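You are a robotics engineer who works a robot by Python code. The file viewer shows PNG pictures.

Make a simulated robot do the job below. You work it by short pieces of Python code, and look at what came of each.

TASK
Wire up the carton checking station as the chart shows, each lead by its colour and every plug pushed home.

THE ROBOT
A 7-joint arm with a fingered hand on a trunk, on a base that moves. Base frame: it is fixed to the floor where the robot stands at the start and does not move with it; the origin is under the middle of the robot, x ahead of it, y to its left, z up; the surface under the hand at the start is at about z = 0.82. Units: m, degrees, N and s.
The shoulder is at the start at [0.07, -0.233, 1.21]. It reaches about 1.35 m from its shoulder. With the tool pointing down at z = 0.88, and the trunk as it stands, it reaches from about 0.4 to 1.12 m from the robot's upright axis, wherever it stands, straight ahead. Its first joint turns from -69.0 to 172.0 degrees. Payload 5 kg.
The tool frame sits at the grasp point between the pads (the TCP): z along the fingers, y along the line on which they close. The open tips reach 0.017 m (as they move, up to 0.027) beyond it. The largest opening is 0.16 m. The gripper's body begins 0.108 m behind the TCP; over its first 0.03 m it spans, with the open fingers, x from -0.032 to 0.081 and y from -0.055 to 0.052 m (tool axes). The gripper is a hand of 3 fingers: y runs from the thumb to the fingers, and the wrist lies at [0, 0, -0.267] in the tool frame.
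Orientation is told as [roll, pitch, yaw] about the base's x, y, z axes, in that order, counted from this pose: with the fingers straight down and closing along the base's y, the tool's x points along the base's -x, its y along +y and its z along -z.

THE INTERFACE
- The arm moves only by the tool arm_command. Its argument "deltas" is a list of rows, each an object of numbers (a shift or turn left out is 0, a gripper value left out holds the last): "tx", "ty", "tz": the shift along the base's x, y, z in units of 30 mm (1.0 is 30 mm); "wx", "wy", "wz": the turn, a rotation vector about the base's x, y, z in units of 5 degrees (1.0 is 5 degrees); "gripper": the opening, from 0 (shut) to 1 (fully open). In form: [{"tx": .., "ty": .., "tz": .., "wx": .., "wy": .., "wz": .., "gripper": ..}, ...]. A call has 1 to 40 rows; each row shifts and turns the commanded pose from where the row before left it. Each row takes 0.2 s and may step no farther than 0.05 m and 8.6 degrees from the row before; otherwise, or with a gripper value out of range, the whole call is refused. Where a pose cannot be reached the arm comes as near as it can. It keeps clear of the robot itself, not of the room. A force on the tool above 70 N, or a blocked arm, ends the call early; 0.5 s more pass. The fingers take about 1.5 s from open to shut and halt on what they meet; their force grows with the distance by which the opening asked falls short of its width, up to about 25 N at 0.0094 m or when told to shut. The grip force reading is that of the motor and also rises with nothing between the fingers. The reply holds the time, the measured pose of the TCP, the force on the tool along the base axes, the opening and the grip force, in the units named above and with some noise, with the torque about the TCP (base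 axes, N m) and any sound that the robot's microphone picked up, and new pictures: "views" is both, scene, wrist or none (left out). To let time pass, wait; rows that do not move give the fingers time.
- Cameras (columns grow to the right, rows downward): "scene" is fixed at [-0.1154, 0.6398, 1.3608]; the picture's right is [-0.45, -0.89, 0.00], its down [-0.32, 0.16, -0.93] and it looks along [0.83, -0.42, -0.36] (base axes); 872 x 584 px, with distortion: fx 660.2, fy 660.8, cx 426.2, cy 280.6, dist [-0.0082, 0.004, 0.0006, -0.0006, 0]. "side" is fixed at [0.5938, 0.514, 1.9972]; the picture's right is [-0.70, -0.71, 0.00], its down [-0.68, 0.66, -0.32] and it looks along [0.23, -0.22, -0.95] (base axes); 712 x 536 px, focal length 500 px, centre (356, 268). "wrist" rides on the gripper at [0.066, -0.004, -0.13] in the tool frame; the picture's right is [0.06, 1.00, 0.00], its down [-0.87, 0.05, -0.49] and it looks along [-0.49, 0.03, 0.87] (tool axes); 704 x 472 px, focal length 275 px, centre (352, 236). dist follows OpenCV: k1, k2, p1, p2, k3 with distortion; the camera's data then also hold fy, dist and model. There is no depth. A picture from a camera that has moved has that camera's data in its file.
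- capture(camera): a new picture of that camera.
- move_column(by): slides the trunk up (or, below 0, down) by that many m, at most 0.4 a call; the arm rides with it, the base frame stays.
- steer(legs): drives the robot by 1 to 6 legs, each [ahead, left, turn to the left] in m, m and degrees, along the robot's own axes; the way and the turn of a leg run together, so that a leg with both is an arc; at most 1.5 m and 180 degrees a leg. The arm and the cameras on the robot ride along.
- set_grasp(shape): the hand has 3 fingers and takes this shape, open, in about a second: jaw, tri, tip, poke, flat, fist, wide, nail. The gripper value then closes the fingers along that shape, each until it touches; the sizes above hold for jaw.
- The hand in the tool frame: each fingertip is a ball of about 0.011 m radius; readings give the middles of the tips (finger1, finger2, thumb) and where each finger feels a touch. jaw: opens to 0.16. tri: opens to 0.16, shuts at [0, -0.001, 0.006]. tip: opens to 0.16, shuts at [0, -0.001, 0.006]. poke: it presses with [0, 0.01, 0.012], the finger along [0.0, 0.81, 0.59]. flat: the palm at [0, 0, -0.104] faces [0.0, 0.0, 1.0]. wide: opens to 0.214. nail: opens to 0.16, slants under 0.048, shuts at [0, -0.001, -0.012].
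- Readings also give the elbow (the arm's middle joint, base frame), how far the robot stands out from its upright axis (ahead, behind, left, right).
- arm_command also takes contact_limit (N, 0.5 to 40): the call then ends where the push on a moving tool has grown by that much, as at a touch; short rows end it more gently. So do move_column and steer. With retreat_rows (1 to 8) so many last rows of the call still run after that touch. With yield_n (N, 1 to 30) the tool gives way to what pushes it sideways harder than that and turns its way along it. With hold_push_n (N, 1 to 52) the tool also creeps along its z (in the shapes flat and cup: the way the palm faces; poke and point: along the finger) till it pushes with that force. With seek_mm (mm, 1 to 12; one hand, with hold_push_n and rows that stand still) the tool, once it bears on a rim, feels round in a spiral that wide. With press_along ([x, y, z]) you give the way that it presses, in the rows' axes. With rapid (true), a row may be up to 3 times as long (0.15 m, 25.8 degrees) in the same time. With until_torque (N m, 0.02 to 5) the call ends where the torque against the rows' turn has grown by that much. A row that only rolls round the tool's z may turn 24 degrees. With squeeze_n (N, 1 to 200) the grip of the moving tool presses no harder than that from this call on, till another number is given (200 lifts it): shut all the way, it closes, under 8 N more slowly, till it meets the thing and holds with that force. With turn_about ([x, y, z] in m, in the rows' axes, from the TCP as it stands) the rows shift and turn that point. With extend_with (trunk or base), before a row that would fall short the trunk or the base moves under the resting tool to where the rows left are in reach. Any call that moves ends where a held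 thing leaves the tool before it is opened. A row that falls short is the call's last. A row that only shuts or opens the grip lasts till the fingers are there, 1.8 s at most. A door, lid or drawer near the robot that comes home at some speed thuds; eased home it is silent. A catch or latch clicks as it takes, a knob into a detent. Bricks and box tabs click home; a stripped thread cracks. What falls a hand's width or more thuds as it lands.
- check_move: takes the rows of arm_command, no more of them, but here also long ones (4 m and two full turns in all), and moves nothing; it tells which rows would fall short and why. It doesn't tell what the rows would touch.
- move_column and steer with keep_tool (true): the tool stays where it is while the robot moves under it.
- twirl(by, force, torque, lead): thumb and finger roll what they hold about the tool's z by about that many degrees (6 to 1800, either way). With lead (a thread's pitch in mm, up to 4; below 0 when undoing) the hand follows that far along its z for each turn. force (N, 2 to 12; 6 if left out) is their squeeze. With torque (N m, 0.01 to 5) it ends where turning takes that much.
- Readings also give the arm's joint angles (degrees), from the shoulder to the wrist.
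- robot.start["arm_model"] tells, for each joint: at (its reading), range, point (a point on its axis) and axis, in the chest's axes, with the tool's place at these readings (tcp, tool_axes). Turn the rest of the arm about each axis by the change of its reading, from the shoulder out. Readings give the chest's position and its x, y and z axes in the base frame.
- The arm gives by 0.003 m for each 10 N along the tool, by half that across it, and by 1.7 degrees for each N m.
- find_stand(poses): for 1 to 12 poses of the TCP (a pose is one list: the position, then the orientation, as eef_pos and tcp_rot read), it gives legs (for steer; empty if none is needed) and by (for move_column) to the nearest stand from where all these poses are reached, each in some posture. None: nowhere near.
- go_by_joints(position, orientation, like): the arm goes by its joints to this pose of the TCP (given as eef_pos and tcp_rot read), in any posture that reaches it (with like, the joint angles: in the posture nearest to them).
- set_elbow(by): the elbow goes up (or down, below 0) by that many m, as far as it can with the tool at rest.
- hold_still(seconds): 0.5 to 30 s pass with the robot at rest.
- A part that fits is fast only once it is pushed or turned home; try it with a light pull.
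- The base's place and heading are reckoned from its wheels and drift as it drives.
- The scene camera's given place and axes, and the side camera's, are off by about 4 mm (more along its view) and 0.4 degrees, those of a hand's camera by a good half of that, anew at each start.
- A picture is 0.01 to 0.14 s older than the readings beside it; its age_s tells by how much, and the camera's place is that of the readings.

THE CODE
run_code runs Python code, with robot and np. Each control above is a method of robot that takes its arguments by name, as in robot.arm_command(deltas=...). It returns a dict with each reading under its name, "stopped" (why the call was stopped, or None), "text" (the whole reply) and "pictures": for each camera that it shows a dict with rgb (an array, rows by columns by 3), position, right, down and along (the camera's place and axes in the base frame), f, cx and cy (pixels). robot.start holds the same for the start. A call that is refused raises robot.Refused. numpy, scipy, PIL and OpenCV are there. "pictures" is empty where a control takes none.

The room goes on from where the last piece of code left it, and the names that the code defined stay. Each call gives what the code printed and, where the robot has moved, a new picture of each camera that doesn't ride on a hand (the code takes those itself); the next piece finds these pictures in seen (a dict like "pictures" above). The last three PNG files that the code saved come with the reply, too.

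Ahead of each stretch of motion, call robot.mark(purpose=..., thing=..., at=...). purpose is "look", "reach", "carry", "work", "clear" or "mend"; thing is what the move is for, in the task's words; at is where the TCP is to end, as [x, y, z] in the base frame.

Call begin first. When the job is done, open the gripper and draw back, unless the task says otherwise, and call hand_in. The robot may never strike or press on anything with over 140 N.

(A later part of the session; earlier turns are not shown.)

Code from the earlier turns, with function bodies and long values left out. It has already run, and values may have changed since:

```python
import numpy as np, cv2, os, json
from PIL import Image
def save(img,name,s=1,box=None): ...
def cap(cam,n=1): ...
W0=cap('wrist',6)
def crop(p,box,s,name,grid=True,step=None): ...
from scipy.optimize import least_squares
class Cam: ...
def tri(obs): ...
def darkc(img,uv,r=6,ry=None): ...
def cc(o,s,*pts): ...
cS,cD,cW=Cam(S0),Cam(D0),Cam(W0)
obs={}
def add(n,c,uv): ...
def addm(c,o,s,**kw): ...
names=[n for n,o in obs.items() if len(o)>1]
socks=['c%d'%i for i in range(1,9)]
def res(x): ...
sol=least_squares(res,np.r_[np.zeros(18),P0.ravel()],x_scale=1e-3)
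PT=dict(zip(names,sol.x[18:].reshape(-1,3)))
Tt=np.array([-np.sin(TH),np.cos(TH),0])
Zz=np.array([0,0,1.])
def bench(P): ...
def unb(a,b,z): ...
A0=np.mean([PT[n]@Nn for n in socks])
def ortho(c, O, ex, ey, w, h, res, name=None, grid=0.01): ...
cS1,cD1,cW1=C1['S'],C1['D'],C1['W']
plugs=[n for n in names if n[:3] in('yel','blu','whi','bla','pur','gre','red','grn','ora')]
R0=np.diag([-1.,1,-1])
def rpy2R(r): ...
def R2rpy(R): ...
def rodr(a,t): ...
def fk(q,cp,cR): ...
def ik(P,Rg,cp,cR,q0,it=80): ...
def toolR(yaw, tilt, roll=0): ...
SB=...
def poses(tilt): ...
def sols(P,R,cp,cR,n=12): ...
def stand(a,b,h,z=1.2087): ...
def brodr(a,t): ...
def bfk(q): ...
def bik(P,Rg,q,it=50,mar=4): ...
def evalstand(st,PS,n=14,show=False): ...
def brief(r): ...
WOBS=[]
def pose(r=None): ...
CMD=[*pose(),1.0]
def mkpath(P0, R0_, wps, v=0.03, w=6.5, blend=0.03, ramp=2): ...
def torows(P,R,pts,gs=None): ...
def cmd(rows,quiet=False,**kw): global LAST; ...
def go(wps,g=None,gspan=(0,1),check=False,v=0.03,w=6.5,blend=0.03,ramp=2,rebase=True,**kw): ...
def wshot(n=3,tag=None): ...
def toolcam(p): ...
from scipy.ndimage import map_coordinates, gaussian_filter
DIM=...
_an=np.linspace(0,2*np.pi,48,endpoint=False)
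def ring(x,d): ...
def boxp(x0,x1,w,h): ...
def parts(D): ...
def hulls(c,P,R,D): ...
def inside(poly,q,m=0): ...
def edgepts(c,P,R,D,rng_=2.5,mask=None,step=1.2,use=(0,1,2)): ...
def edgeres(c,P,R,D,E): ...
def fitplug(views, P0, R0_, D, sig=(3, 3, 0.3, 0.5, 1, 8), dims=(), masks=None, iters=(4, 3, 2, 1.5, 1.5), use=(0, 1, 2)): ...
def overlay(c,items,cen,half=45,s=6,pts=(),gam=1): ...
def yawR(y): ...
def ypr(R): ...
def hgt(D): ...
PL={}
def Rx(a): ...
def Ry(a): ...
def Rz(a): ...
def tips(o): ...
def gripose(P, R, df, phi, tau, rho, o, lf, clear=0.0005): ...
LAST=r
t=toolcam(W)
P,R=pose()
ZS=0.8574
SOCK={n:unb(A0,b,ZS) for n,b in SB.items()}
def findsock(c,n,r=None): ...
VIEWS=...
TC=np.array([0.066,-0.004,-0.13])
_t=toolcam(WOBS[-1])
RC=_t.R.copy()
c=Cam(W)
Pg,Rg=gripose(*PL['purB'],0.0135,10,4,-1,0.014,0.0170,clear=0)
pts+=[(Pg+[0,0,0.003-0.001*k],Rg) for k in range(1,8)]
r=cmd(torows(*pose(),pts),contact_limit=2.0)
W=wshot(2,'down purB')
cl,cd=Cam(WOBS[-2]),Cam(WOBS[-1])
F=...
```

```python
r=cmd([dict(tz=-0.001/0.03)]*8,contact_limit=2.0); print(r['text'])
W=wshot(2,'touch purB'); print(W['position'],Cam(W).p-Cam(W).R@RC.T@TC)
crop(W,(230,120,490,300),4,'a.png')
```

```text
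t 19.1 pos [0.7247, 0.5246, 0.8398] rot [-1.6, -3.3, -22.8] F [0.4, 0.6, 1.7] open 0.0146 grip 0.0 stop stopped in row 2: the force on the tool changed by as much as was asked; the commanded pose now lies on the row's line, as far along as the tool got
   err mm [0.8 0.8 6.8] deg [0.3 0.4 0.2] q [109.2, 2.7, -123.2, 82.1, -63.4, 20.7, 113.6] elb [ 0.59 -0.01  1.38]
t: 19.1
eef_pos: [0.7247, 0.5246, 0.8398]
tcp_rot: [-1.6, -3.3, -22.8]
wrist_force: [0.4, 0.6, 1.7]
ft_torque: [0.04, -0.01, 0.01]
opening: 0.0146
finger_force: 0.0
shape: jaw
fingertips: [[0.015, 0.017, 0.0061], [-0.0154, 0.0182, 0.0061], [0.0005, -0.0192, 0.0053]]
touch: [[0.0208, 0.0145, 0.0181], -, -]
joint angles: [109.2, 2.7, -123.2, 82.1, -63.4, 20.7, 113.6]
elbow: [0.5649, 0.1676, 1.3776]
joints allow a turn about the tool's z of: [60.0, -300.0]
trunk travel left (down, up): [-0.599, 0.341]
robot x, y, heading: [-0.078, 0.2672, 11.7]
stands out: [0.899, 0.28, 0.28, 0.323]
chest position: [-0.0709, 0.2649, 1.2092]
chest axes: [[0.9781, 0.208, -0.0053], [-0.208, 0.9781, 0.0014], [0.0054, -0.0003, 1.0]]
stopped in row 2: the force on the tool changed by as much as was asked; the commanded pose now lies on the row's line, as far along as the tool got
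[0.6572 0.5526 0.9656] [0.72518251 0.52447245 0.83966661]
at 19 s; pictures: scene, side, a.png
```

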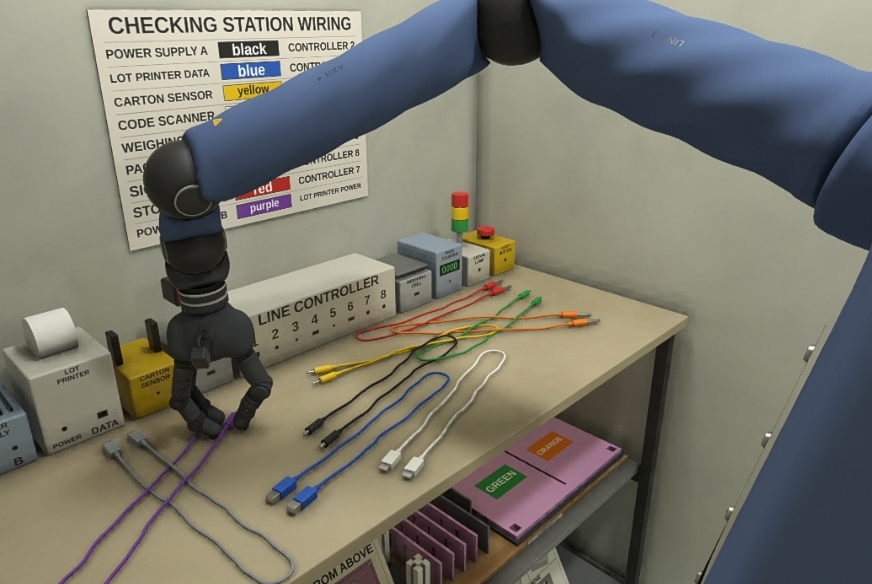

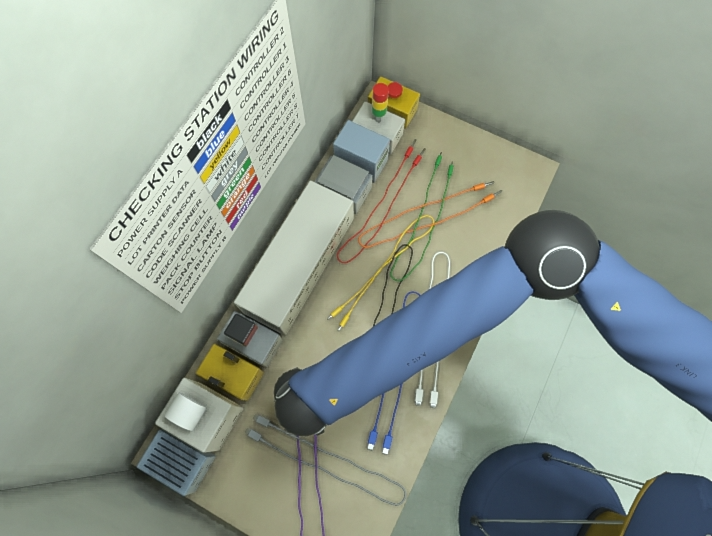

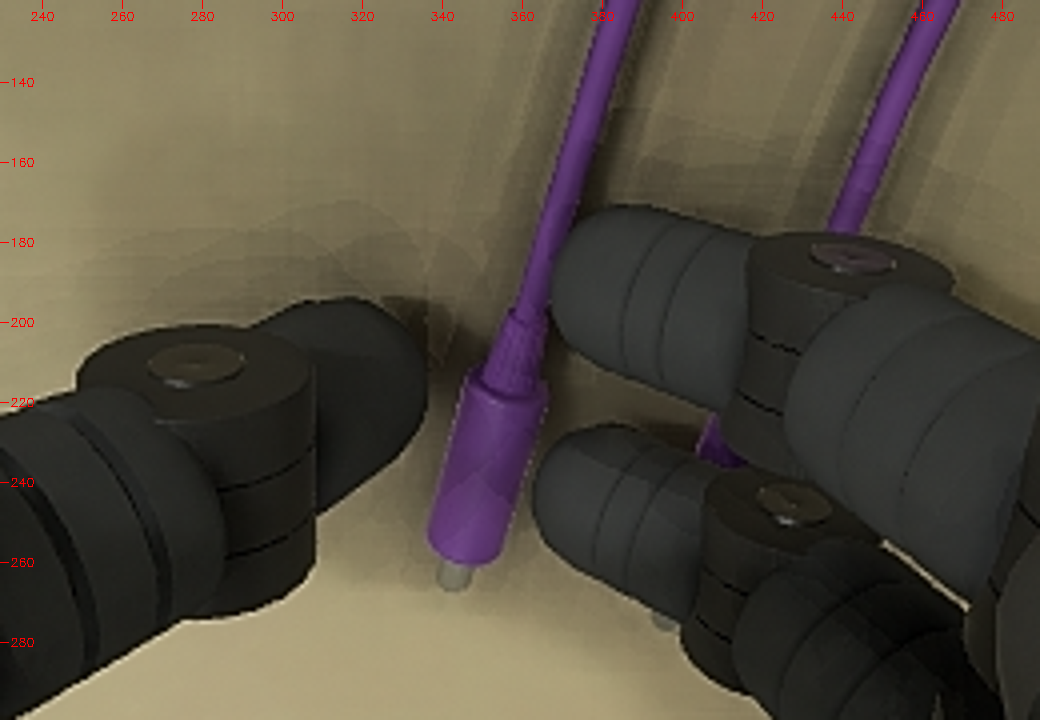

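```python
def sphere_outline(t,X,r,angs):
    d=X-t.p; L=np.linalg.norm(d); d=d/L; e1=np.cross(t.R[:,1],d); e1/=np.linalg.norm(e1); e2=np.cross(d,e1)
    cen=X-d*r*r/L; rr=r*np.sqrt(1-(r/L)**2)
    return t.proj(cen+rr*(np.cos(angs)[:,None]*e1+np.sin(angs)[:,None]*e2))
T0=Cam(W0).copy(); T0.p=TC.copy(); T0.R=RC.copy()
def radial(img,t,X,angs,r=0.011,rg=7):
    a=sphere_outline(t,X,r,angs); b=sphere_outline(t,X,r*1.1,angs); n=(b-a)/np.linalg.norm(b-a,axis=1)[:,None]
    g=gaussian_filter(img.astype(float).mean(2),0.5); ts=np.arange(-rg,rg+.01,0.25); out=[]
    for q,nn in zip(a,n):
        pp=q+ts[:,None]*nn-0.5; pr=map_coordinates(g,[pp[:,1],pp[:,0]],order=1); d=pr[4:]-pr[:-4]; m=np.argmax(d); tt=ts[2:-2]
        lo,hi=max(m-3,0),m+4; wv=np.clip(d[lo:hi]-0.6*d[m],0,None); out.append(q+nn*(wv*tt[lo:hi]).sum()/wv.sum())
    return np.array(out)
DATA=[]
def arcs(a,b): return np.radians(np.linspace(a,b,16))
for img,tp,ar in [(W0['rgb'],tips(0.16)+[[0,-.001,0],[0,-.001,0],[0,0,0]],[arcs(150,280),arcs(150,280),arcs(-100,30)]),
               (WOBS[1]['rgb'],np.array([[.015,.0255,-.0128],[-.015,.0255,-.0128],[0,-.027,-.0137]]),[arcs(90,200),arcs(110,200),arcs(-20,70)]),
               (WOBS[4]['rgb'],tips(0.014),[arcs(215,290),arcs(120,250),arcs(-100,40)])]:
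    for k in range(3): DATA.append((img,tp[k],k,ar[k],radial(img,T0,tp[k],ar[k])))
def rs(x):
    t=T0.copy(); t.p=TC+x[:3]; out=[]
    for img,X,k,an,E in DATA:
        d=X-t.p; out+=[np.linalg.norm(np.cross(d,t.ray(e)))-x[3+k] for e in E]
    return np.array(out)*1000
so=least_squares(rs,[0,0,0,.011,.011,.011],x_scale=1e-3,loss='soft_l1',f_scale=.2); print(so.x*1000,np.std(so.fun),(so.x[:3]@RC*1000))
print(so.fun.reshape(9,16).round(1))
t=T0.copy(); t.p=TC+so.x[:3]; ims=[]
for img,X,k,an,E in DATA:
    uv=t.proj(X); x0,y0=int(uv[0])-35,int(uv[1])-35; a=crop(img,(x0,y0,x0+70,y0+70),5,None,False); a=(255*(a/255.)**0.6).astype(np.uint8)
    cv2.polylines(a,[((sphere_outline(t,X,so.x[3+k],_an)-[x0,y0])*5).astype(np.int32)],True,(0,255,0),1)
    for e in E: cv2.circle(a,tuple(((e-[x0,y0])*5).astype(int).tolist()),2,(255,0,0),-1)
    ims.append(a)
Image.fromarray(np.vstack([np.hstack(ims[i:i+3]) for i in(0,3,6)])).save('a.png')
```

```text
[-3.68342868  0.81530356  6.17898642 10.63801696 10.68336025 11.91732866] 1.377755004025972 [0.58183556 0.21663031 7.21295908]
[[ 3.4  5.   2.   0.4  0.8  1.1  6.   5.2  4.5 -1.2 -1.1 -0.9 -0.7 -0.4
  -0.2  0.1]
 [ 5.5  4.4  1.9  2.3  1.2  1.8  3.2  0.6 -1.  -1.2 -1.2 -1.1 -1.  -0.8
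  -0.6 -0.4]
 [ 0.   0.1 -0.  -0.1 -0.1 -0.1 -0.1 -0.1 -0.1 -0.3 -0.1 -0.   0.   0.
  -0.  -0.1]
 [-0.6 -0.8 -0.8 -1.  -0.6 -0.7 -0.8 -0.7 -0.6 -0.4 -0.5 -0.5 -0.3 -0.1
  -0.3 -0.2]
 [-0.4 -3.2  2.7  2.8  2.7  1.6  0.8  0.2 -0.2 -0.2 -0.1  0.7 -0.2 -0.2
  -0.4 -0.3]
 [ 0.2  0.3  0.2  0.2  0.2  0.3  0.5  0.3  0.2  0.2  0.3  0.1 -0.  -0.1
   0.  -0.1]
 [ 1.1  2.3  2.4 -3.8  0.8  0.8  0.6  0.5  0.5  0.5  0.2  0.1  0.1  0.2
  -0.1  0.2]
 [-0.1 -0.2 -0.2  0.1 -0.1 -0.   0.2  0.1  0.2  0.   0.   0.   0.   0.2
  -0.2 -0.3]
 [-0.6 -0.  -0.1 -0.1 -0.2 -0.1 -0.1 -0.2 -0.1 -0.2  0.   0.   0.2  0.2
  -0.  -0.2]]
at 19 s; pictures: a.png
```

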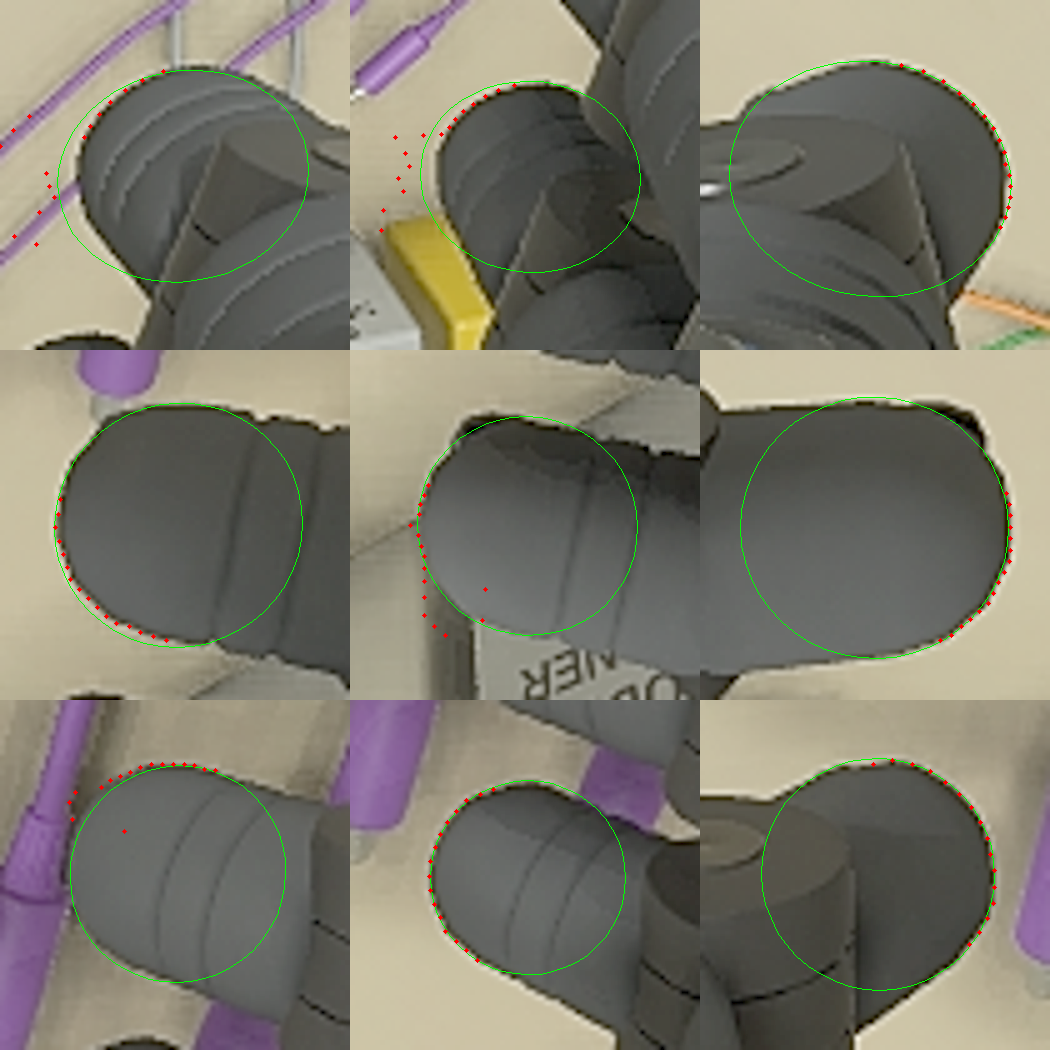

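```python
x=so.x.copy()
SRC=[(W0['rgb'],np.array([[.015,.0903,.0063],[-.015,.0903,.0063],[0,-.0925,.005]]),[arcs(190,280),arcs(170,280),arcs(-100,30)]),
     (WOBS[1]['rgb'],np.array([[.015,.0255,-.0128],[-.015,.0255,-.0128],[0,-.027,-.0137]]),[arcs(90,200),arcs(175,215),arcs(-20,70)]),
     (WOBS[4]['rgb'],np.array([[.015,.0177,.006],[-.015,.018,.006],[0,-.0192,.0053]]),[arcs(235,290),arcs(120,250),arcs(-100,40)])]
for it in range(4):
    t=T0.copy(); t.p=TC+x[:3]; DATA=[]
    for img,tp,ar in SRC:
        for k in range(3): DATA.append((img,tp[k],k,ar[k],radial(img,t,tp[k],ar[k],x[3+k],5 if it<2 else 3)))
    so=least_squares(rs,x,x_scale=1e-3,loss='soft_l1',f_scale=.3); x=so.x; print((x*1000).round(2),np.std(so.fun).round(2),(x[:3]@RC*1000).round(2))
print(so.fun.reshape(9,16).mean(1).round(2))
HE=np.r_[x[:3]@RC,0,0,0]
```

```text
[-4.5   0.78  7.64 10.46 10.61 12.13] 0.42 [0.49 0.21 8.88]
[-4.43  0.76  7.52 10.47 10.6  12.11] 0.37 [0.48 0.21 8.75]
[-4.44  0.77  7.53 10.46 10.59 12.12] 0.37 [0.49 0.21 8.76]
[-4.44  0.77  7.53 10.46 10.59 12.12] 0.37 [0.48 0.21 8.76]
[-0.02 -0.44  0.31 -0.1   0.21 -0.01  0.12  0.16 -0.33]
at 19 s; pictures: none, as the robot has not moved
```

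```python
def findsock(c,n,X=None):
    X=SOCK[n] if X is None else X; uv=c.proj(X)
    hw,hh=(0.0075,0.0055) if n in('c1','prD') else (0.0075,0.004) if n in('c4','c6','scan','weigh') else (0.0045,0.0045)
    cs=c.proj(np.array([X+Tt*a*hw+Zz*b*hh for a in(-1,1) for b in(-1,1)])); e=np.abs(cs-uv).max(0)
    u=darkc(c.rgb,uv,int(e[0]+4),int(e[1]+4)); return darkc(c.rgb,u,int(e[0]+2.5),int(e[1]+2.5))
print([p['tag'] for p in WOBS])
VW=[(WOBS[0],['c1','c2','c3','c4','c5','c6','c7','c8','scan','weigh','count']),(WOBS[1],['prD','c1','c2','c3','c4','c6']),(WOBS[4],['prD','scan','c1','c2','c3','c4']),(WOBS[5],['scan','c1','c2','c3'])]
WO=[{n:findsock(Cam(p),n) for n in ns} for p,ns in VW]
nm2=names+['prD']; 
def drift(c,d):
    c=c.copy(); Rr=Rz(np.degrees(d[2])); o=np.array([0.8,0.4,0]); c.p=Rr@(c.p-o)+o+[d[0],d[1],0]; c.R=Rr@c.R; return c
def unp(x):
    he=x[12:18]; d=x[18:21]; pv=x[21:21+6*5].reshape(5,6); P=dict(zip(nm2,x[51:].reshape(-1,3)))
    C={'S':cS.adj(x[:6]),'D':cD.adj(x[6:12]),'W':cW.adj(he).adj(pv[0])}
    Cw=[drift(Cam(p).adj(he).adj(pv[i+1]),d) for i,(p,_) in enumerate(VW)]
    return C,Cw,P,he,d,pv
def res2(x):
    C,Cw,P,he,d,pv=unp(x); r=[]
    for n in nm2:
        sg=0.15 if n in SB else 0.6
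        for c,uv in obs[n].items(): r+=list((C[c].proj(P[n])-uv)/sg)
    for c,o in zip(Cw,WO):
        for n,uv in o.items(): r+=list((c.proj(P[n])-uv)/(0.5 if n=='prD' else 0.2))
    for i in range(2): r+=list(x[6*i:6*i+3]/np.array([0.003,0.003,0.008]))+list(x[6*i+3:6*i+6]/np.radians(0.35))
    r+=list((he[:3]-HE[:3])/0.0006)+list(he[3:]/np.radians(0.25))+list((he[:3]-HE[:3]+np.cross(he[3:],[0,-0.01,0.135]))[:2]/0.0002)
    r+=list(pv[:,:3].ravel()/0.0006)+list(pv[:,3:].ravel()/np.radians(0.12))+list(d/[0.005,0.005,0.01])
    ss=[n for n in nm2 if n in SB]
    z=np.array([P[n][2] for n in ss]); r+=list((z-z.mean())/0.0001)
    u=P['c1']-P['c8']; nn=np.array([u[1],-u[0],0])/np.linalg.norm(u[:2]); a=np.array([P[n]@nn for n in ss]); r+=list((a-a.mean())/0.0002)
    z=np.array([P[n][2] for n in ['tFL','tFR','tBL','tBR']]); r+=list((z-z.mean())/0.001)
    z=np.array([P[n][2] for n in ['blaA','blaB','purA','purB']]); r+=list((z-z.mean())/0.0005)
    for a,b in zip(socks[:-1],socks[1:]): r.append((np.linalg.norm(P[a]-P[b])-0.04)/0.0002)
    return np.array(r)
x0=np.r_[sol.x[:12],HE,np.zeros(33),np.array([PT.get(n,SOCK.get(n)) for n in nm2]).ravel()]
s2=least_squares(res2,x0,x_scale=1e-3); print(s2.cost,len(s2.fun))
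C2,Cw,P2,he,dr,pv=unp(s2.x)
for i in range(3): print((s2.x[6*i:6*i+3]*1e3).round(1),np.degrees(s2.x[6*i+3:6*i+6]).round(2))
print('drift',dr[:2]*1e3,np.degrees(dr[2])); print(np.c_[pv[:,:3]*1e3,np.degrees(pv[:,3:])].round(2))
for n in nm2:
    if n in SB or n in('blaA','purB','purA','tab','tFL','redA'): print(n,bench(P2[n]).round(4))
```

```text
['after steer', 'hover purB', 'low purB', 'low purB 2', 'low purB 3', 'down purB', 'touch purB']
20.516579168748336 312
[2.  0.3 5.3] [-0.26  0.    0.43]
[ 0.5  0.4 -0.2] [-0.2  -0.02 -0.29]
[ 0.8 -0.   8.6] [-0.11 -0.18  0.09]
drift [1.35890144 1.69820336] 0.04342263709316444
[[ 0.06  0.12 -0.17 -0.02 -0.03  0.05]
 [ 0.1  -0.02  0.27  0.03  0.06 -0.07]
 [ 0.18 -0.4  -0.09  0.01 -0.03 -0.03]
 [ 0.29  0.41 -0.29 -0.1   0.01  0.01]
 [-0.64 -0.05  0.17  0.03 -0.08  0.06]]
c1 [0.971  0.1577 0.8525]
c2 [0.971  0.1176 0.8524]
c3 [0.9709 0.0777 0.8524]
c4 [0.971  0.0377 0.8524]
c5 [ 0.971  -0.0023  0.8524]
c6 [ 0.971  -0.0424  0.8524]
c7 [ 0.9709 -0.0825  0.8524]
c8 [ 0.9709 -0.1225  0.8524]
scan [0.971  0.2377 0.8524]
weigh [ 0.9709 -0.2106  0.8524]
count [ 0.9708 -0.3075  0.8524]
tFL [0.9704 0.1894 0.9246]
blaA [0.7673 0.1905 0.8273]
purA [0.8911 0.2894 0.8274]
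purB [0.866  0.2667 0.8272]
tab [ 0.5615 -0.5565  0.8171]
redA [ 0.9309 -0.3927  0.8287]
prD [0.9711 0.4027 0.8524]
at 19 s; pictures: none, as the robot has not moved
```

```python
def undrift_pt(X): o=np.array([0.8,0.4,0]); return Rz(-np.degrees(dr[2]))@(X-o-[dr[0],dr[1],0])+o
def undrift_cam(c): c=c.copy(); c.p=undrift_pt(c.p); c.R=Rz(-np.degrees(dr[2]))@c.R; c.sm=None; return c
cS2,cD2=undrift_cam(C2['S']),undrift_cam(C2['D']); cW2=undrift_cam(C2['W'])
PT={n:undrift_pt(P2[n]) for n in nm2}
u=PT['c1']-PT['c8']; TH=np.arctan2(u[1],u[0])-np.pi/2; print(np.degrees(TH))
Nn=np.array([np.cos(TH),np.sin(TH),0]); Tt=np.array([-np.sin(TH),np.cos(TH),0])
A0=np.mean([PT[n]@Nn for n in socks]); ZS=0.8522; ZT=0.8210
for n in SB:
    if n in PT: SB[n]=PT[n]@Tt
    elif n in obs: X=cS2.onplane(obs[n]['S'],A0*Nn,Nn); SB[n]=X@Tt; print(n,bench(X).round(4))
SB['psA']=SB['psB']+0.05
SOCK={n:unb(A0,b,ZS) for n,b in SB.items()}; print(A0,{n:round(b,4) for n,b in SB.items()})
HE=he.copy()
def WC(p): c=Cam(p).adj(HE); c.sm=None; return c
def SC(p): c=cS2.copy(); c.rgb=p['rgb']; c.sm=None; return c
def DC(p): c=cD2.copy(); c.rgb=p['rgb']; c.sm=None; return c
TCAM=T0.adj(HE); TCAM.sm=None
def tcpof(c): R=c.R@TCAM.R.T; return c.p-R@TCAM.p,R
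for n in plugs:
    D=DIM[n[:3]]; R=PL[n][1]; P=PT[n]+R[:,0]*D['L']/2; P[2]=ZT+hgt(D)/2; PL[n]=(P,R)
c=WC(W)
F=fitplug([c],*PL['purB'],DIM['pur'],sig=(3,3,.2,.1,.1,8)); print(bench(F['P']),ypr(F['R']),F['med'])
F2=fitplug([c],F['P'],F['R'],DIM['pur'],sig=(5,3,5,.1,.1,8)); print(bench(F2['P']),F2['sd'])
def tipsrel(P,R,r=None,c=None):
    Pt,Rt=tcpof(c) if c is not None else pose(r)
    return ((np.array((r or LAST)['fingertips'])@Rt.T+Pt-P)@R*1000).round(1)
print(tipsrel(F['P'],F['R'],c=c))
Image.fromarray(overlay(c,[(F['P'],F['R'],F['D'])],F['P']-F['R'][:,0]*.02,60,5)).save('a.png')
```

```text
17.808376203546977
psB [0.969  0.5124 0.8523]
prP [0.969  0.4525 0.8523]
carton [0.969  0.3224 0.8524]
lamp [ 0.969  -0.4028  0.8527]
stop [ 0.969  -0.4926  0.8526]
0.9690458348549769 {'psA': np.float64(0.5624), 'psB': np.float64(0.5124), 'prP': np.float64(0.4525), 'prD': np.float64(0.4025), 'carton': np.float64(0.3224), 'scan': np.float64(0.2375), 'weigh': np.float64(-0.2109), 'count': np.float64(-0.3077), 'lamp': np.float64(-0.4028), 'stop': np.float64(-0.4926), 'c1': np.float64(0.1575), 'c2': np.float64(0.1174), 'c3': np.float64(0.0774), 'c4': np.float64(0.0374), 'c5': np.float64(-0.0026), 'c6': np.float64(-0.0426), 'c7': np.float64(-0.0827), 'c8': np.float64(-0.1227)}
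[0.87207359 0.25708119 0.82692576] [-5.05797856e+01 -1.26529895e-02  5.91331880e-04] 0.22573514408008852
[0.87182303 0.25730716 0.82740359] [0.57 0.12 0.76 0.1  0.1  0.25]
[[-46.6  10.6   5.3]
 [-16.9  17.1   7.1]
 [-26.2 -22.5   8. ]]
at 19 s; pictures: a.png
```

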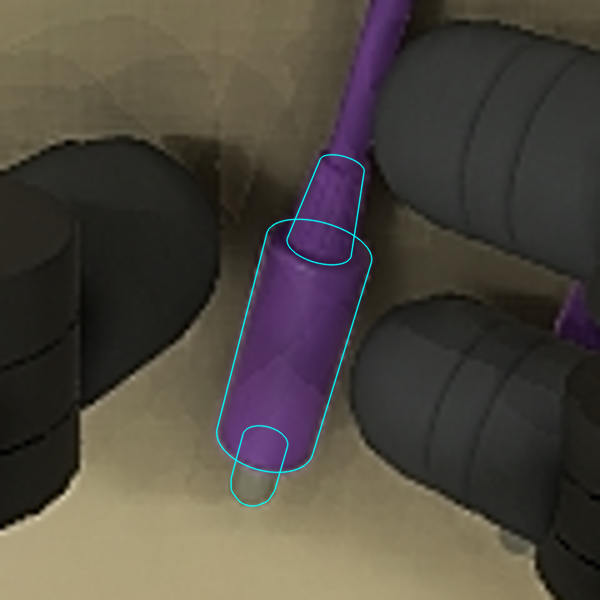

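```python
PL['purB']=(F['P'],F['R'])
d=F['R']@np.array([0.001,0.0012,0.0005])/0.03
r=cmd([dict(tx=d[0]/2,ty=d[1]/2,tz=d[2],gripper=0.05),dict(tx=d[0]/2,ty=d[1]/2,gripper=0.0),dict(gripper=0),dict(gripper=0)],squeeze_n=12); print(r['text'])
W=wshot(2,'grip purB'); c=WC(W)
F=fitplug([c],*PL['purB'],DIM['pur'],sig=(3,3,2,.1,4,10),iters=(6,5,4,3,2,1.5)); print(bench(F['P']),ypr(F['R']),F['med'],F['sd']); print(tipsrel(F['P'],F['R'],c=c))
Image.fromarray(np.hstack([overlay(c,[],F['P']-F['R'][:,0]*.02,70,5,gam=.7),overlay(c,[(F['P'],F['R'],F['D'])],F['P']-F['R'][:,0]*.02,70,5)])).save('a.png')
```

```text
t 20.8 pos [0.7259, 0.5245, 0.8399] rot [-1.6, -3.4, -22.8] F [-0.4, 0.0, 1.2] open 0.0059 grip 4.8 stop None
   err mm [0.4 0.4 6.4] deg [0.2 0.3 0.2] q [109.3, 2.7, -123.2, 82.1, -63.5, 20.7, 113.6] elb [ 0.59 -0.01  1.38]
t: 20.8
eef_pos: [0.7259, 0.5245, 0.8399]
tcp_rot: [-1.6, -3.4, -22.8]
wrist_force: [-0.4, 0.0, 1.2]
mean force: [-0.22, 0.31, 0.48]
ft_torque: [0.06, 0.01, 0.02]
opening: 0.0059
finger_force: 4.8
shape: jaw
fingertips: [[0.0151, 0.0111, 0.0046], [-0.0144, 0.0106, 0.0049], [0.0001, -0.0109, 0.0031]]
touch: [-, [-0.0141, 0.0033, 0.0106], [-0.0005, -0.0029, 0.0112]]
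joint angles: [109.3, 2.7, -123.2, 82.1, -63.5, 20.7, 113.6]
elbow: [0.5641, 0.1673, 1.3768]
joints allow a turn about the tool's z of: [60.0, -300.0]
trunk travel left (down, up): [-0.599, 0.341]
robot x, y, heading: [-0.078, 0.2672, 11.7]
stands out: [0.897, 0.28, 0.28, 0.323]
chest position: [-0.0709, 0.2649, 1.2092]
chest axes: [[0.9781, 0.208, -0.0053], [-0.208, 0.9781, 0.0014], [0.0055, -0.0003, 1.0]]
[0.87130242 0.25524283 0.82806372] [-5.02475429e+01 -1.98156597e+00  4.66589490e-04] 0.2350535259102398 [0.92 0.16 1.16 0.1  1.32 0.41]
[[-45.8   6.7   9.8]
 [-16.6  11.2  10.2]
 [-27.3 -12.4  12.1]]
at 21 s; pictures: scene, side, a.png
```

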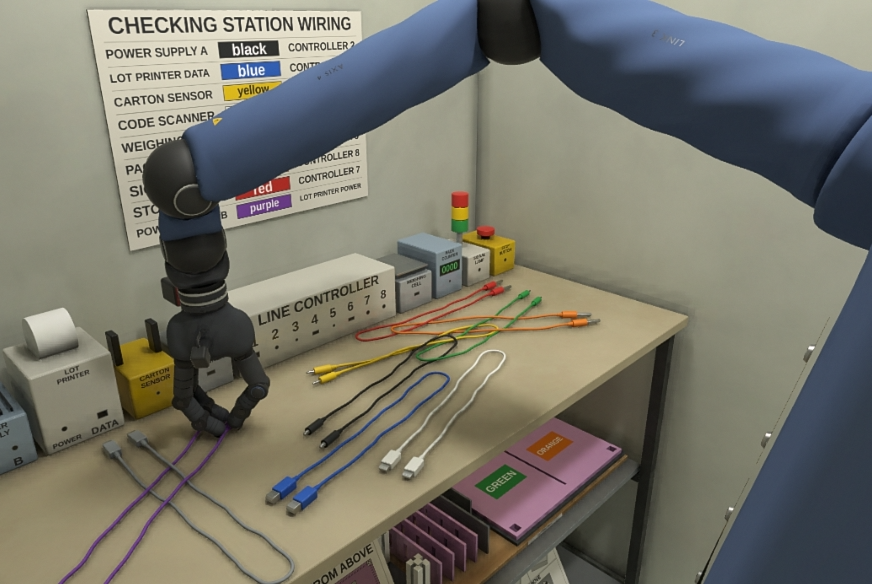

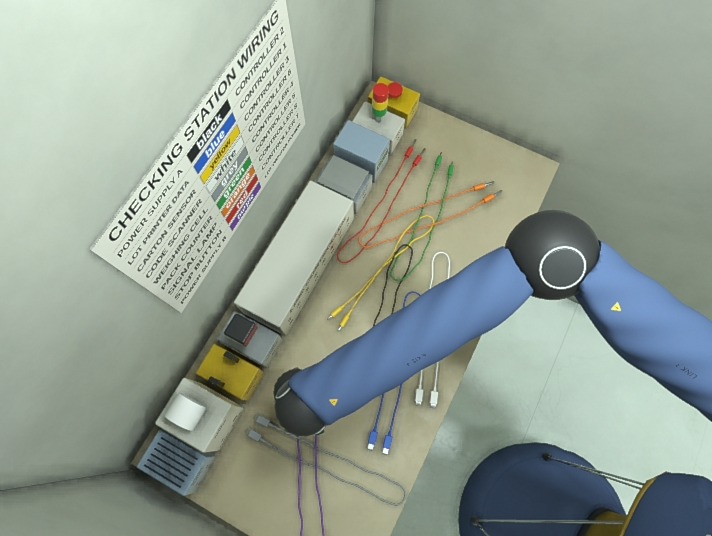

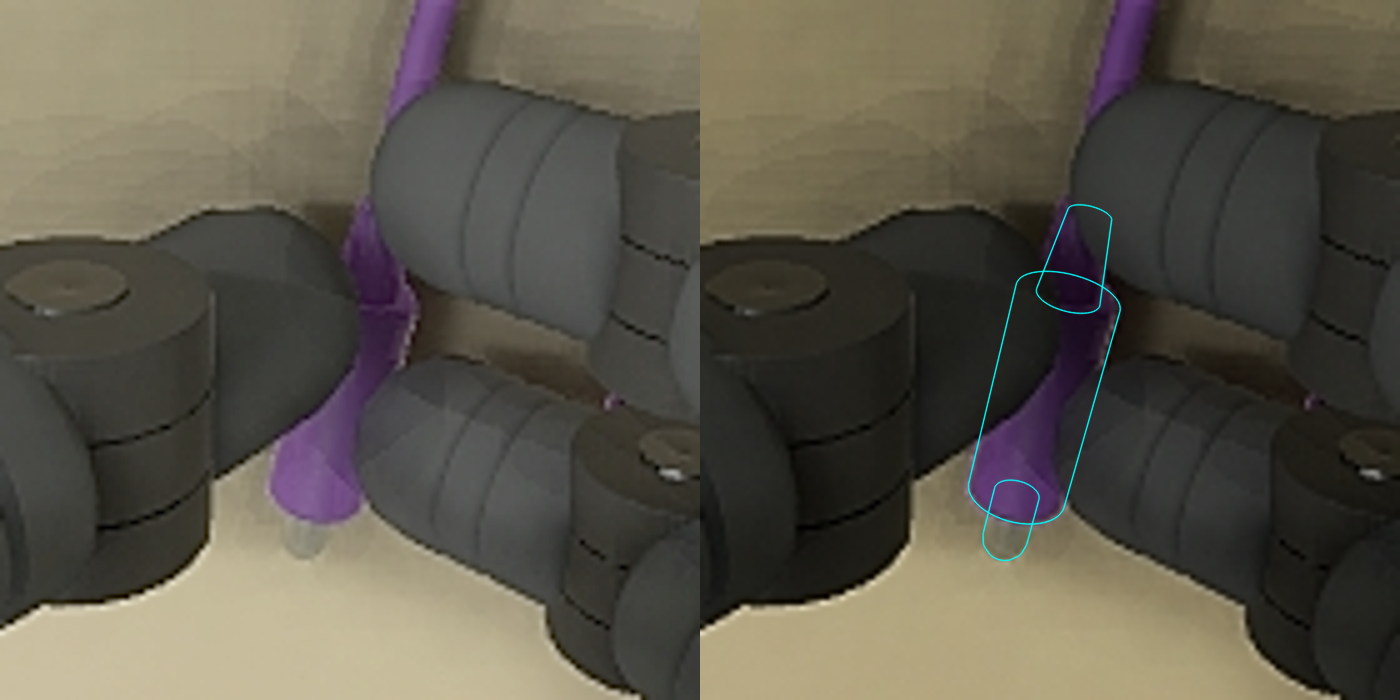

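```python
ZTT=0.8201   # bench height in the arm's readings
F=fitplug([c],np.r_[F['P'][:2],ZT+.0059],yawR(-50.3),DIM['pur'],sig=(3,3,.2,.1,.1,10),iters=(3,2,1.5)); PL['purB']=(F['P'],F['R']); print(bench(F['P']),ypr(F['R']))
def grip2(P,R,df,phi,lat=0.0,tau=-0.5,rho=0.0,o=0.008,dz=0.0):
    # pinch of front finger and thumb, centred on the plug's axis (+lat); nails just on the bench (+dz)
    Rt=R@Rx(rho)@Ry(-tau)@Rz(phi)@R0; T=tips(o)@Rt.T; mid=(T[1]+T[2])/2
    Pt=P+R@np.array([-df-T[1]@R[:,0],lat-0.0007-mid@R[:,1],0]); Pt[2]=ZTT+0.0181+dz
    return Pt,Rt
Pg,Rg=grip2(*PL['purB'],0.0225,10)
robot.mark(purpose='mend',thing='purple lead plug',at=list(Pg))
P,R=pose(); print(bench(Pg-P)*1000)
CMD[0],CMD[1]=P,R
pts=[(P,R)]+mkpath(P,R,[(Pg+[0,0,0.0015],Rg),(Pg-[0,0,0.001],Rg)],v=0.003,w=1.5,ramp=1,blend=0.002)
r=cmd(torows(P,R,pts,[0.013/0.16]*len(pts))+[{},{}]); print(r['text'])
W=wshot(2,'regrip purB'); c=WC(W)
F=fitplug([c],*PL['purB'],DIM['pur'],sig=(3,3,.2,.1,.1,10),iters=(5,4,3,2,1.5)); print(bench(F['P']),ypr(F['R']),F['med'],F['sd']); print(tipsrel(F['P'],F['R'],c=c))
Image.fromarray(np.hstack([overlay(c,[],F['P']-F['R'][:,0]*.02,70,5,gam=.7),overlay(c,[(F['P'],F['R'],F['D'])],F['P']-F['R'][:,0]*.02,70,5)])).save('a.png')
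```

```text
[0.87191695 0.25472388 0.82691484] [-5.01963724e+01 -7.86506128e-03 -1.31363318e-05]
[-2.9303367   2.98650546 -1.7       ]
t 22.9 pos [0.7216, 0.5279, 0.8394] rot [-0.2, 0.4, -22.8] F [0.3, 0.6, 4.3] open 0.0143 grip 0.0 stop None
   err mm [-0.1  1.6  2.2] deg [-0.3  0.  -0.4] q [108.2, 4.5, -121.9, 81.9, -62.1, 22.3, 112.6] elb [ 0.59 -0.03  1.37]
t: 22.9
eef_pos: [0.7216, 0.5279, 0.8394]
tcp_rot: [-0.2, 0.4, -22.8]
wrist_force: [0.3, 0.6, 4.3]
mean force: [-0.11, 0.63, 2.26]
ft_torque: [0.02, -0.05, 0.03]
opening: 0.0143
finger_force: 0.0
shape: jaw
fingertips: [[0.0156, 0.0169, 0.0062], [-0.0141, 0.0167, 0.0057], [0.0001, -0.0178, 0.0041]]
touch: [-, [-0.0203, 0.0151, 0.0173], [-0.0058, -0.0208, 0.0189]]
joint angles: [108.2, 4.5, -121.9, 81.9, -62.1, 22.3, 112.6]
elbow: [0.57, 0.1524, 1.3671]
joints allow a turn about the tool's z of: [70.0, -300.0]
trunk travel left (down, up): [-0.599, 0.341]
robot x, y, heading: [-0.078, 0.2672, 11.7]
stands out: [0.897, 0.28, 0.28, 0.338]
chest position: [-0.071, 0.2647, 1.2093]
chest axes: [[0.9781, 0.208, -0.0051], [-0.208, 0.9781, 0.0016], [0.0053, -0.0004, 1.0]]
[0.86966218 0.25628708 0.826981  ] [-5.04497160e+01 -1.28643532e-02  4.19589132e-04] 0.2716390800975679 [0.18 0.09 0.19 0.1  0.1  0.27]
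[[-52.3  12.4   5.5]
 [-23.   17.2   5.8]
 [-31.1 -19.2   7.6]]
at 23 s; pictures: scene, side, a.png
```

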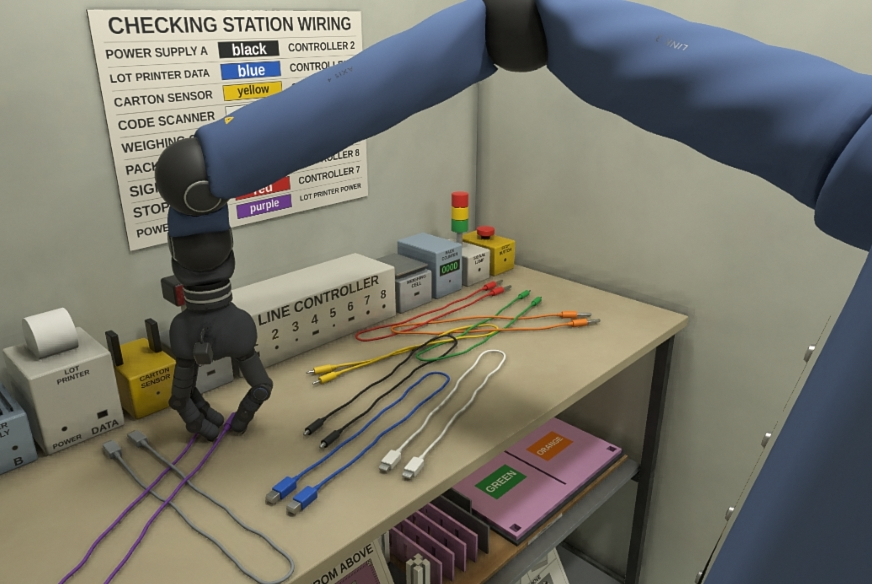

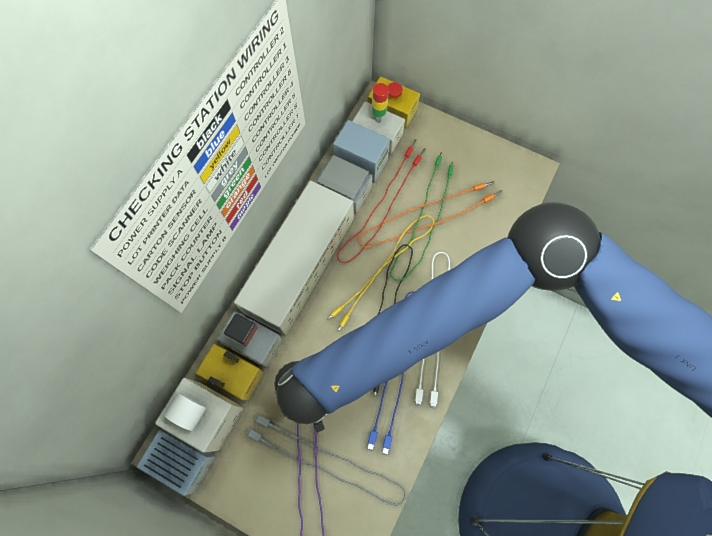

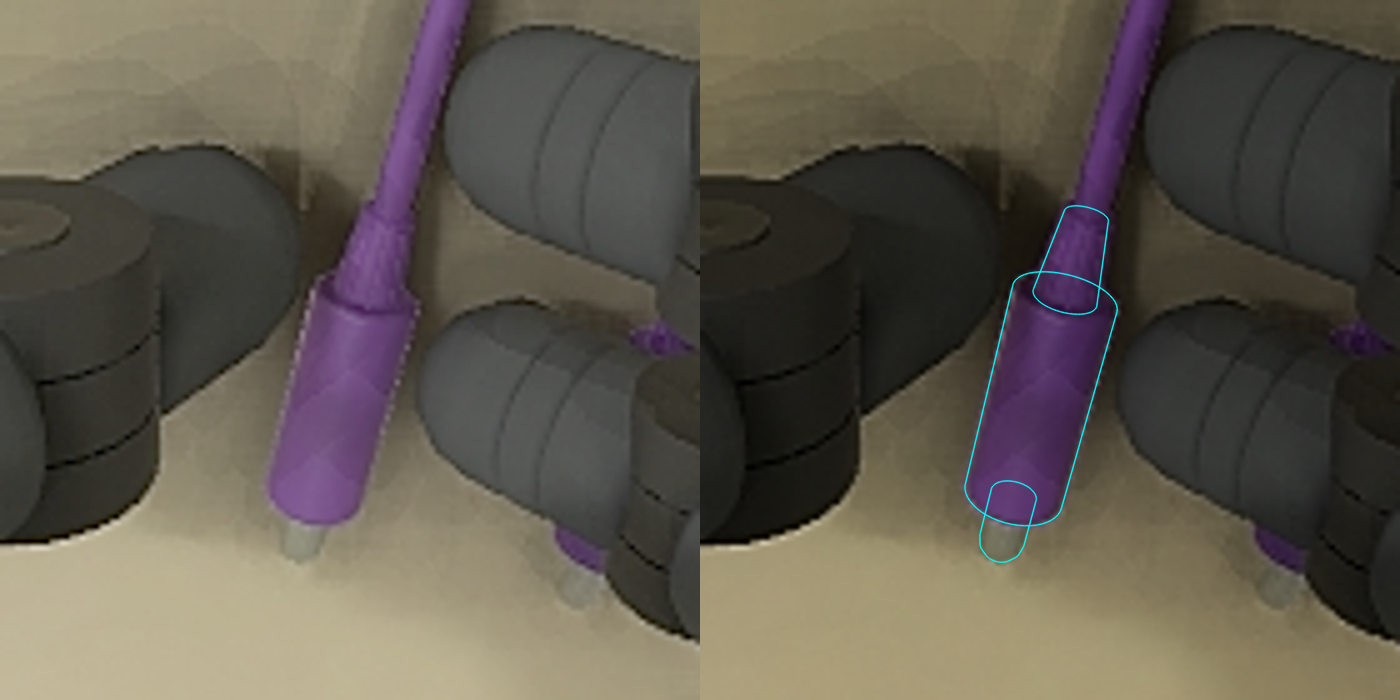

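```python
PL['purB']=(F['P'],F['R'])
r=cmd([dict(tz=-0.0007/0.03,gripper=0.04),dict(tz=-0.0008/0.03,gripper=0.0),dict(gripper=0),dict(gripper=0),dict(gripper=0)],squeeze_n=20); print(r['text'])
W=wshot(2,'grip2 purB'); c=WC(W)
F=fitplug([c],*PL['purB'],DIM['pur'],sig=(3,3,2,.1,4,10),iters=(6,5,4,3,2,1.5)); print(bench(F['P']),ypr(F['R']),F['med'],F['sd']); print(tipsrel(F['P'],F['R'],c=c))
Image.fromarray(np.hstack([overlay(c,[],F['P']-F['R'][:,0]*.02,70,5,gam=.7),overlay(c,[(F['P'],F['R'],F['D'])],F['P']-F['R'][:,0]*.02,70,5)])).save('a.png')
```

```text
t 24.6 pos [0.7217, 0.5277, 0.8397] rot [-0.1, 0.3, -22.8] F [-0.3, 1.3, 7.0] open 0.0025 grip 20.0 stop None
   err mm [-0.1  1.3  4. ] deg [-0.2 -0.1 -0.4] q [108.2, 4.5, -121.9, 81.9, -62.2, 22.3, 112.5] elb [ 0.59 -0.03  1.37]
t: 24.6
eef_pos: [0.7217, 0.5277, 0.8397]
tcp_rot: [-0.1, 0.3, -22.8]
wrist_force: [-0.3, 1.3, 7.0]
mean force: [-0.84, 0.86, 6.85]
ft_torque: [-0.05, -0.01, -0.01]
opening: 0.0025
finger_force: 20.0
shape: jaw
fingertips: [[0.0156, 0.0053, 0.0037], [-0.0159, 0.0085, 0.0051], [0.0, -0.0049, 0.0009]]
touch: [-, [-0.0133, 0.002, 0.009], [-0.004, -0.003, 0.0111]]
joint angles: [108.2, 4.5, -121.9, 81.9, -62.2, 22.3, 112.5]
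elbow: [0.5705, 0.1528, 1.3672]
joints allow a turn about the tool's z of: [70.0, -300.0]
trunk travel left (down, up): [-0.599, 0.341]
robot x, y, heading: [-0.078, 0.2672, 11.7]
stands out: [0.894, 0.28, 0.28, 0.339]
chest position: [-0.0712, 0.2656, 1.209]
chest axes: [[0.9781, 0.208, -0.0047], [-0.208, 0.9781, 0.0015], [0.005, -0.0005, 1.0]]
[0.86744418 0.25618075 0.82550071] [-5.42287765e+01  2.83021822e-01  1.28344698e-03] 0.5023926353805738 [1.18 0.22 1.62 0.1  2.03 0.93]
[[-48.9  -0.7   9.8]
 [-19.1   9.8   8.3]
 [-31.4  -6.9  12.6]]
at 25 s; pictures: scene, side, a.png
```

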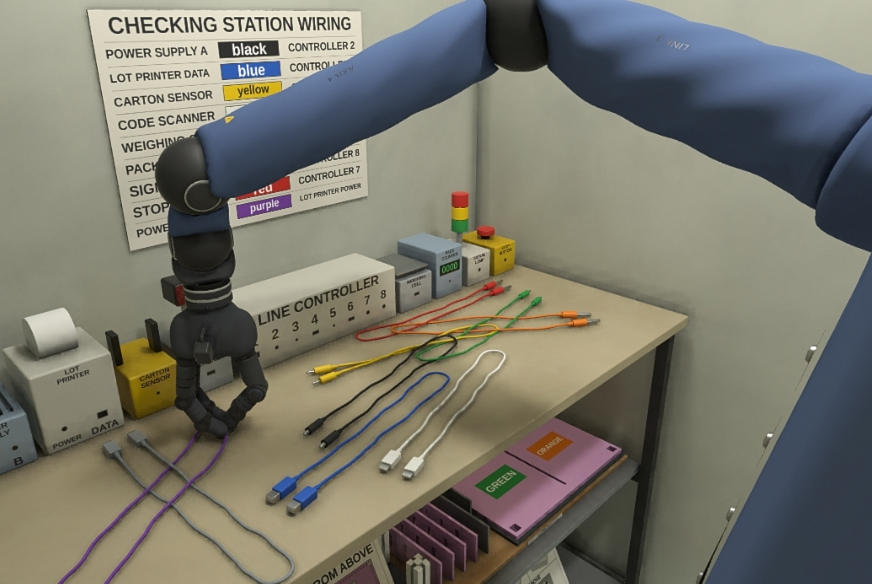

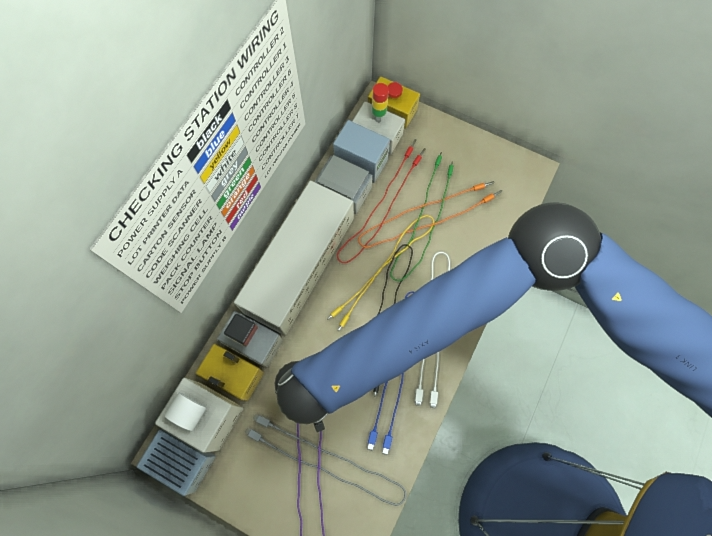

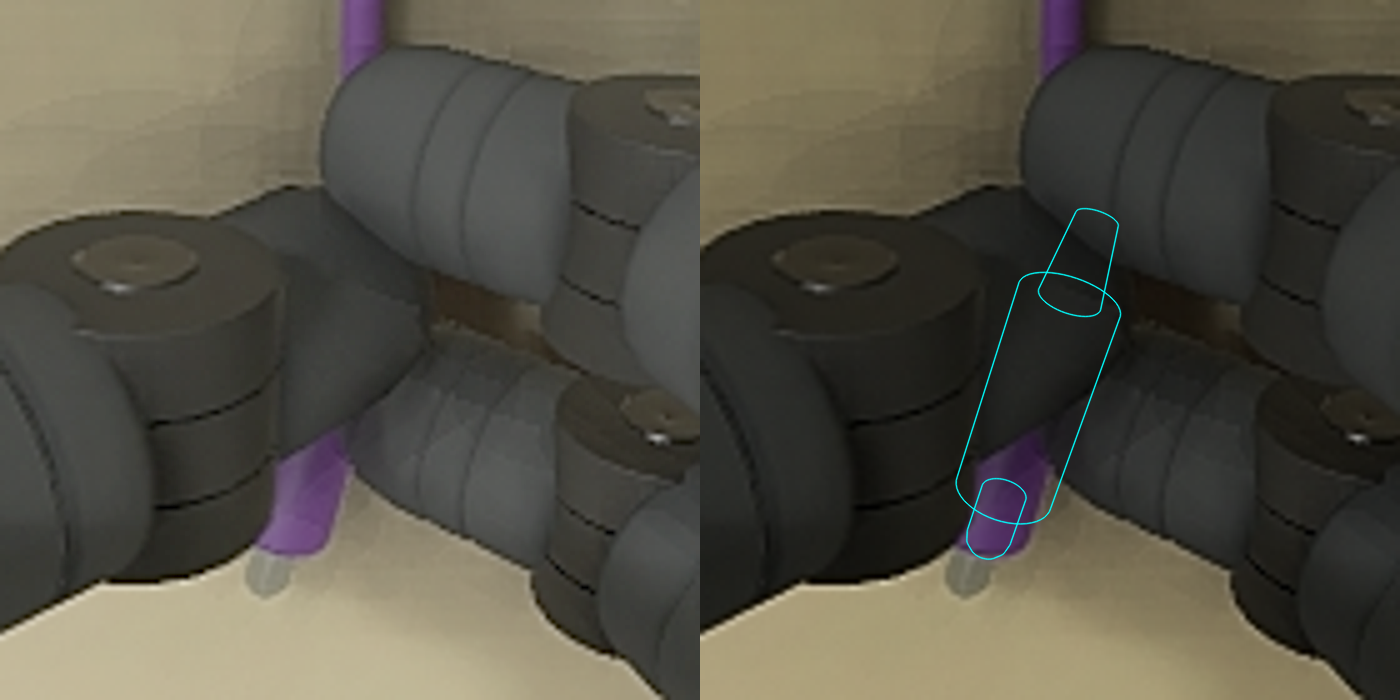

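```python
def fingermask(c,r=None,grow=1.0):
    r=r or LAST; Pt,Rt=tcpof(c); m=np.zeros(c.rgb.shape[:2],np.uint8)
    for k,ft in enumerate(r['fingertips']):
        ft=np.array(ft); ft[0]=(0.015,-0.015,0)[k]; dip=ft+([0,.019,-.022] if k<2 else [0,-.013,-.026]); pip=np.array([ft[0],.052,-.055] if k<2 else [0,-.057,-.056]); rr=.0106 if k<2 else .0121
        for a,b,ra,rb in [(ft,dip,rr,rr+.004),(dip,pip,rr+.004,rr+.005)]:
            pts=np.vstack([sphere_outline(c,Pt+Rt@a,ra,_an),sphere_outline(c,Pt+Rt@b,rb,_an)])
            cv2.fillConvexPoly(m,cv2.convexHull(pts.astype(np.int32)),1)
    k=int(2*grow+1); return cv2.dilate(m,np.ones((k,k),np.uint8))>0
P0_,R0_=PL['purB']; R1=yawR(-57); P1=P0_+R1[:,0]*0.004-R1[:,1]*0.001
F=fitplug([c],P1,R1,DIM['pur'],sig=(3,3,.2,.1,.1,10),masks=[fingermask(c)],iters=(6,5,4,3,2,1.5)); print(bench(F['P']),ypr(F['R']),F['med'],F['sd']); print(tipsrel(F['P'],F['R'],c=c))
a=overlay(c,[(F['P'],F['R'],F['D'])],F['P']-F['R'][:,0]*.02,70,5)
PL['purB']=(F['P'],F['R'])
ZTT=0.8205
Pg,Rg=grip2(*PL['purB'],0.0160,15,rho=0.5,tau=0); P,R=pose(); print(bench(Pg-P)*1000,R2rpy(Rg))
Image.fromarray(a).save('a.png')
```

```text
[0.86909802 0.25156197 0.82698066] [-5.08494271e+01 -2.13930635e-03 -2.69572320e-05] 0.10924690271993194 [0.36 0.13 0.2  0.1  0.1  1.6 ]
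[[-53.5   3.8   8.6]
 [-23.   12.6   6.9]
 [-36.3  -3.4  11.3]]
[  2.08045504 -10.89208574  -1.1       ] [  0.48238402  -0.13146743 -18.04159501]
at 25 s; pictures: a.png
```

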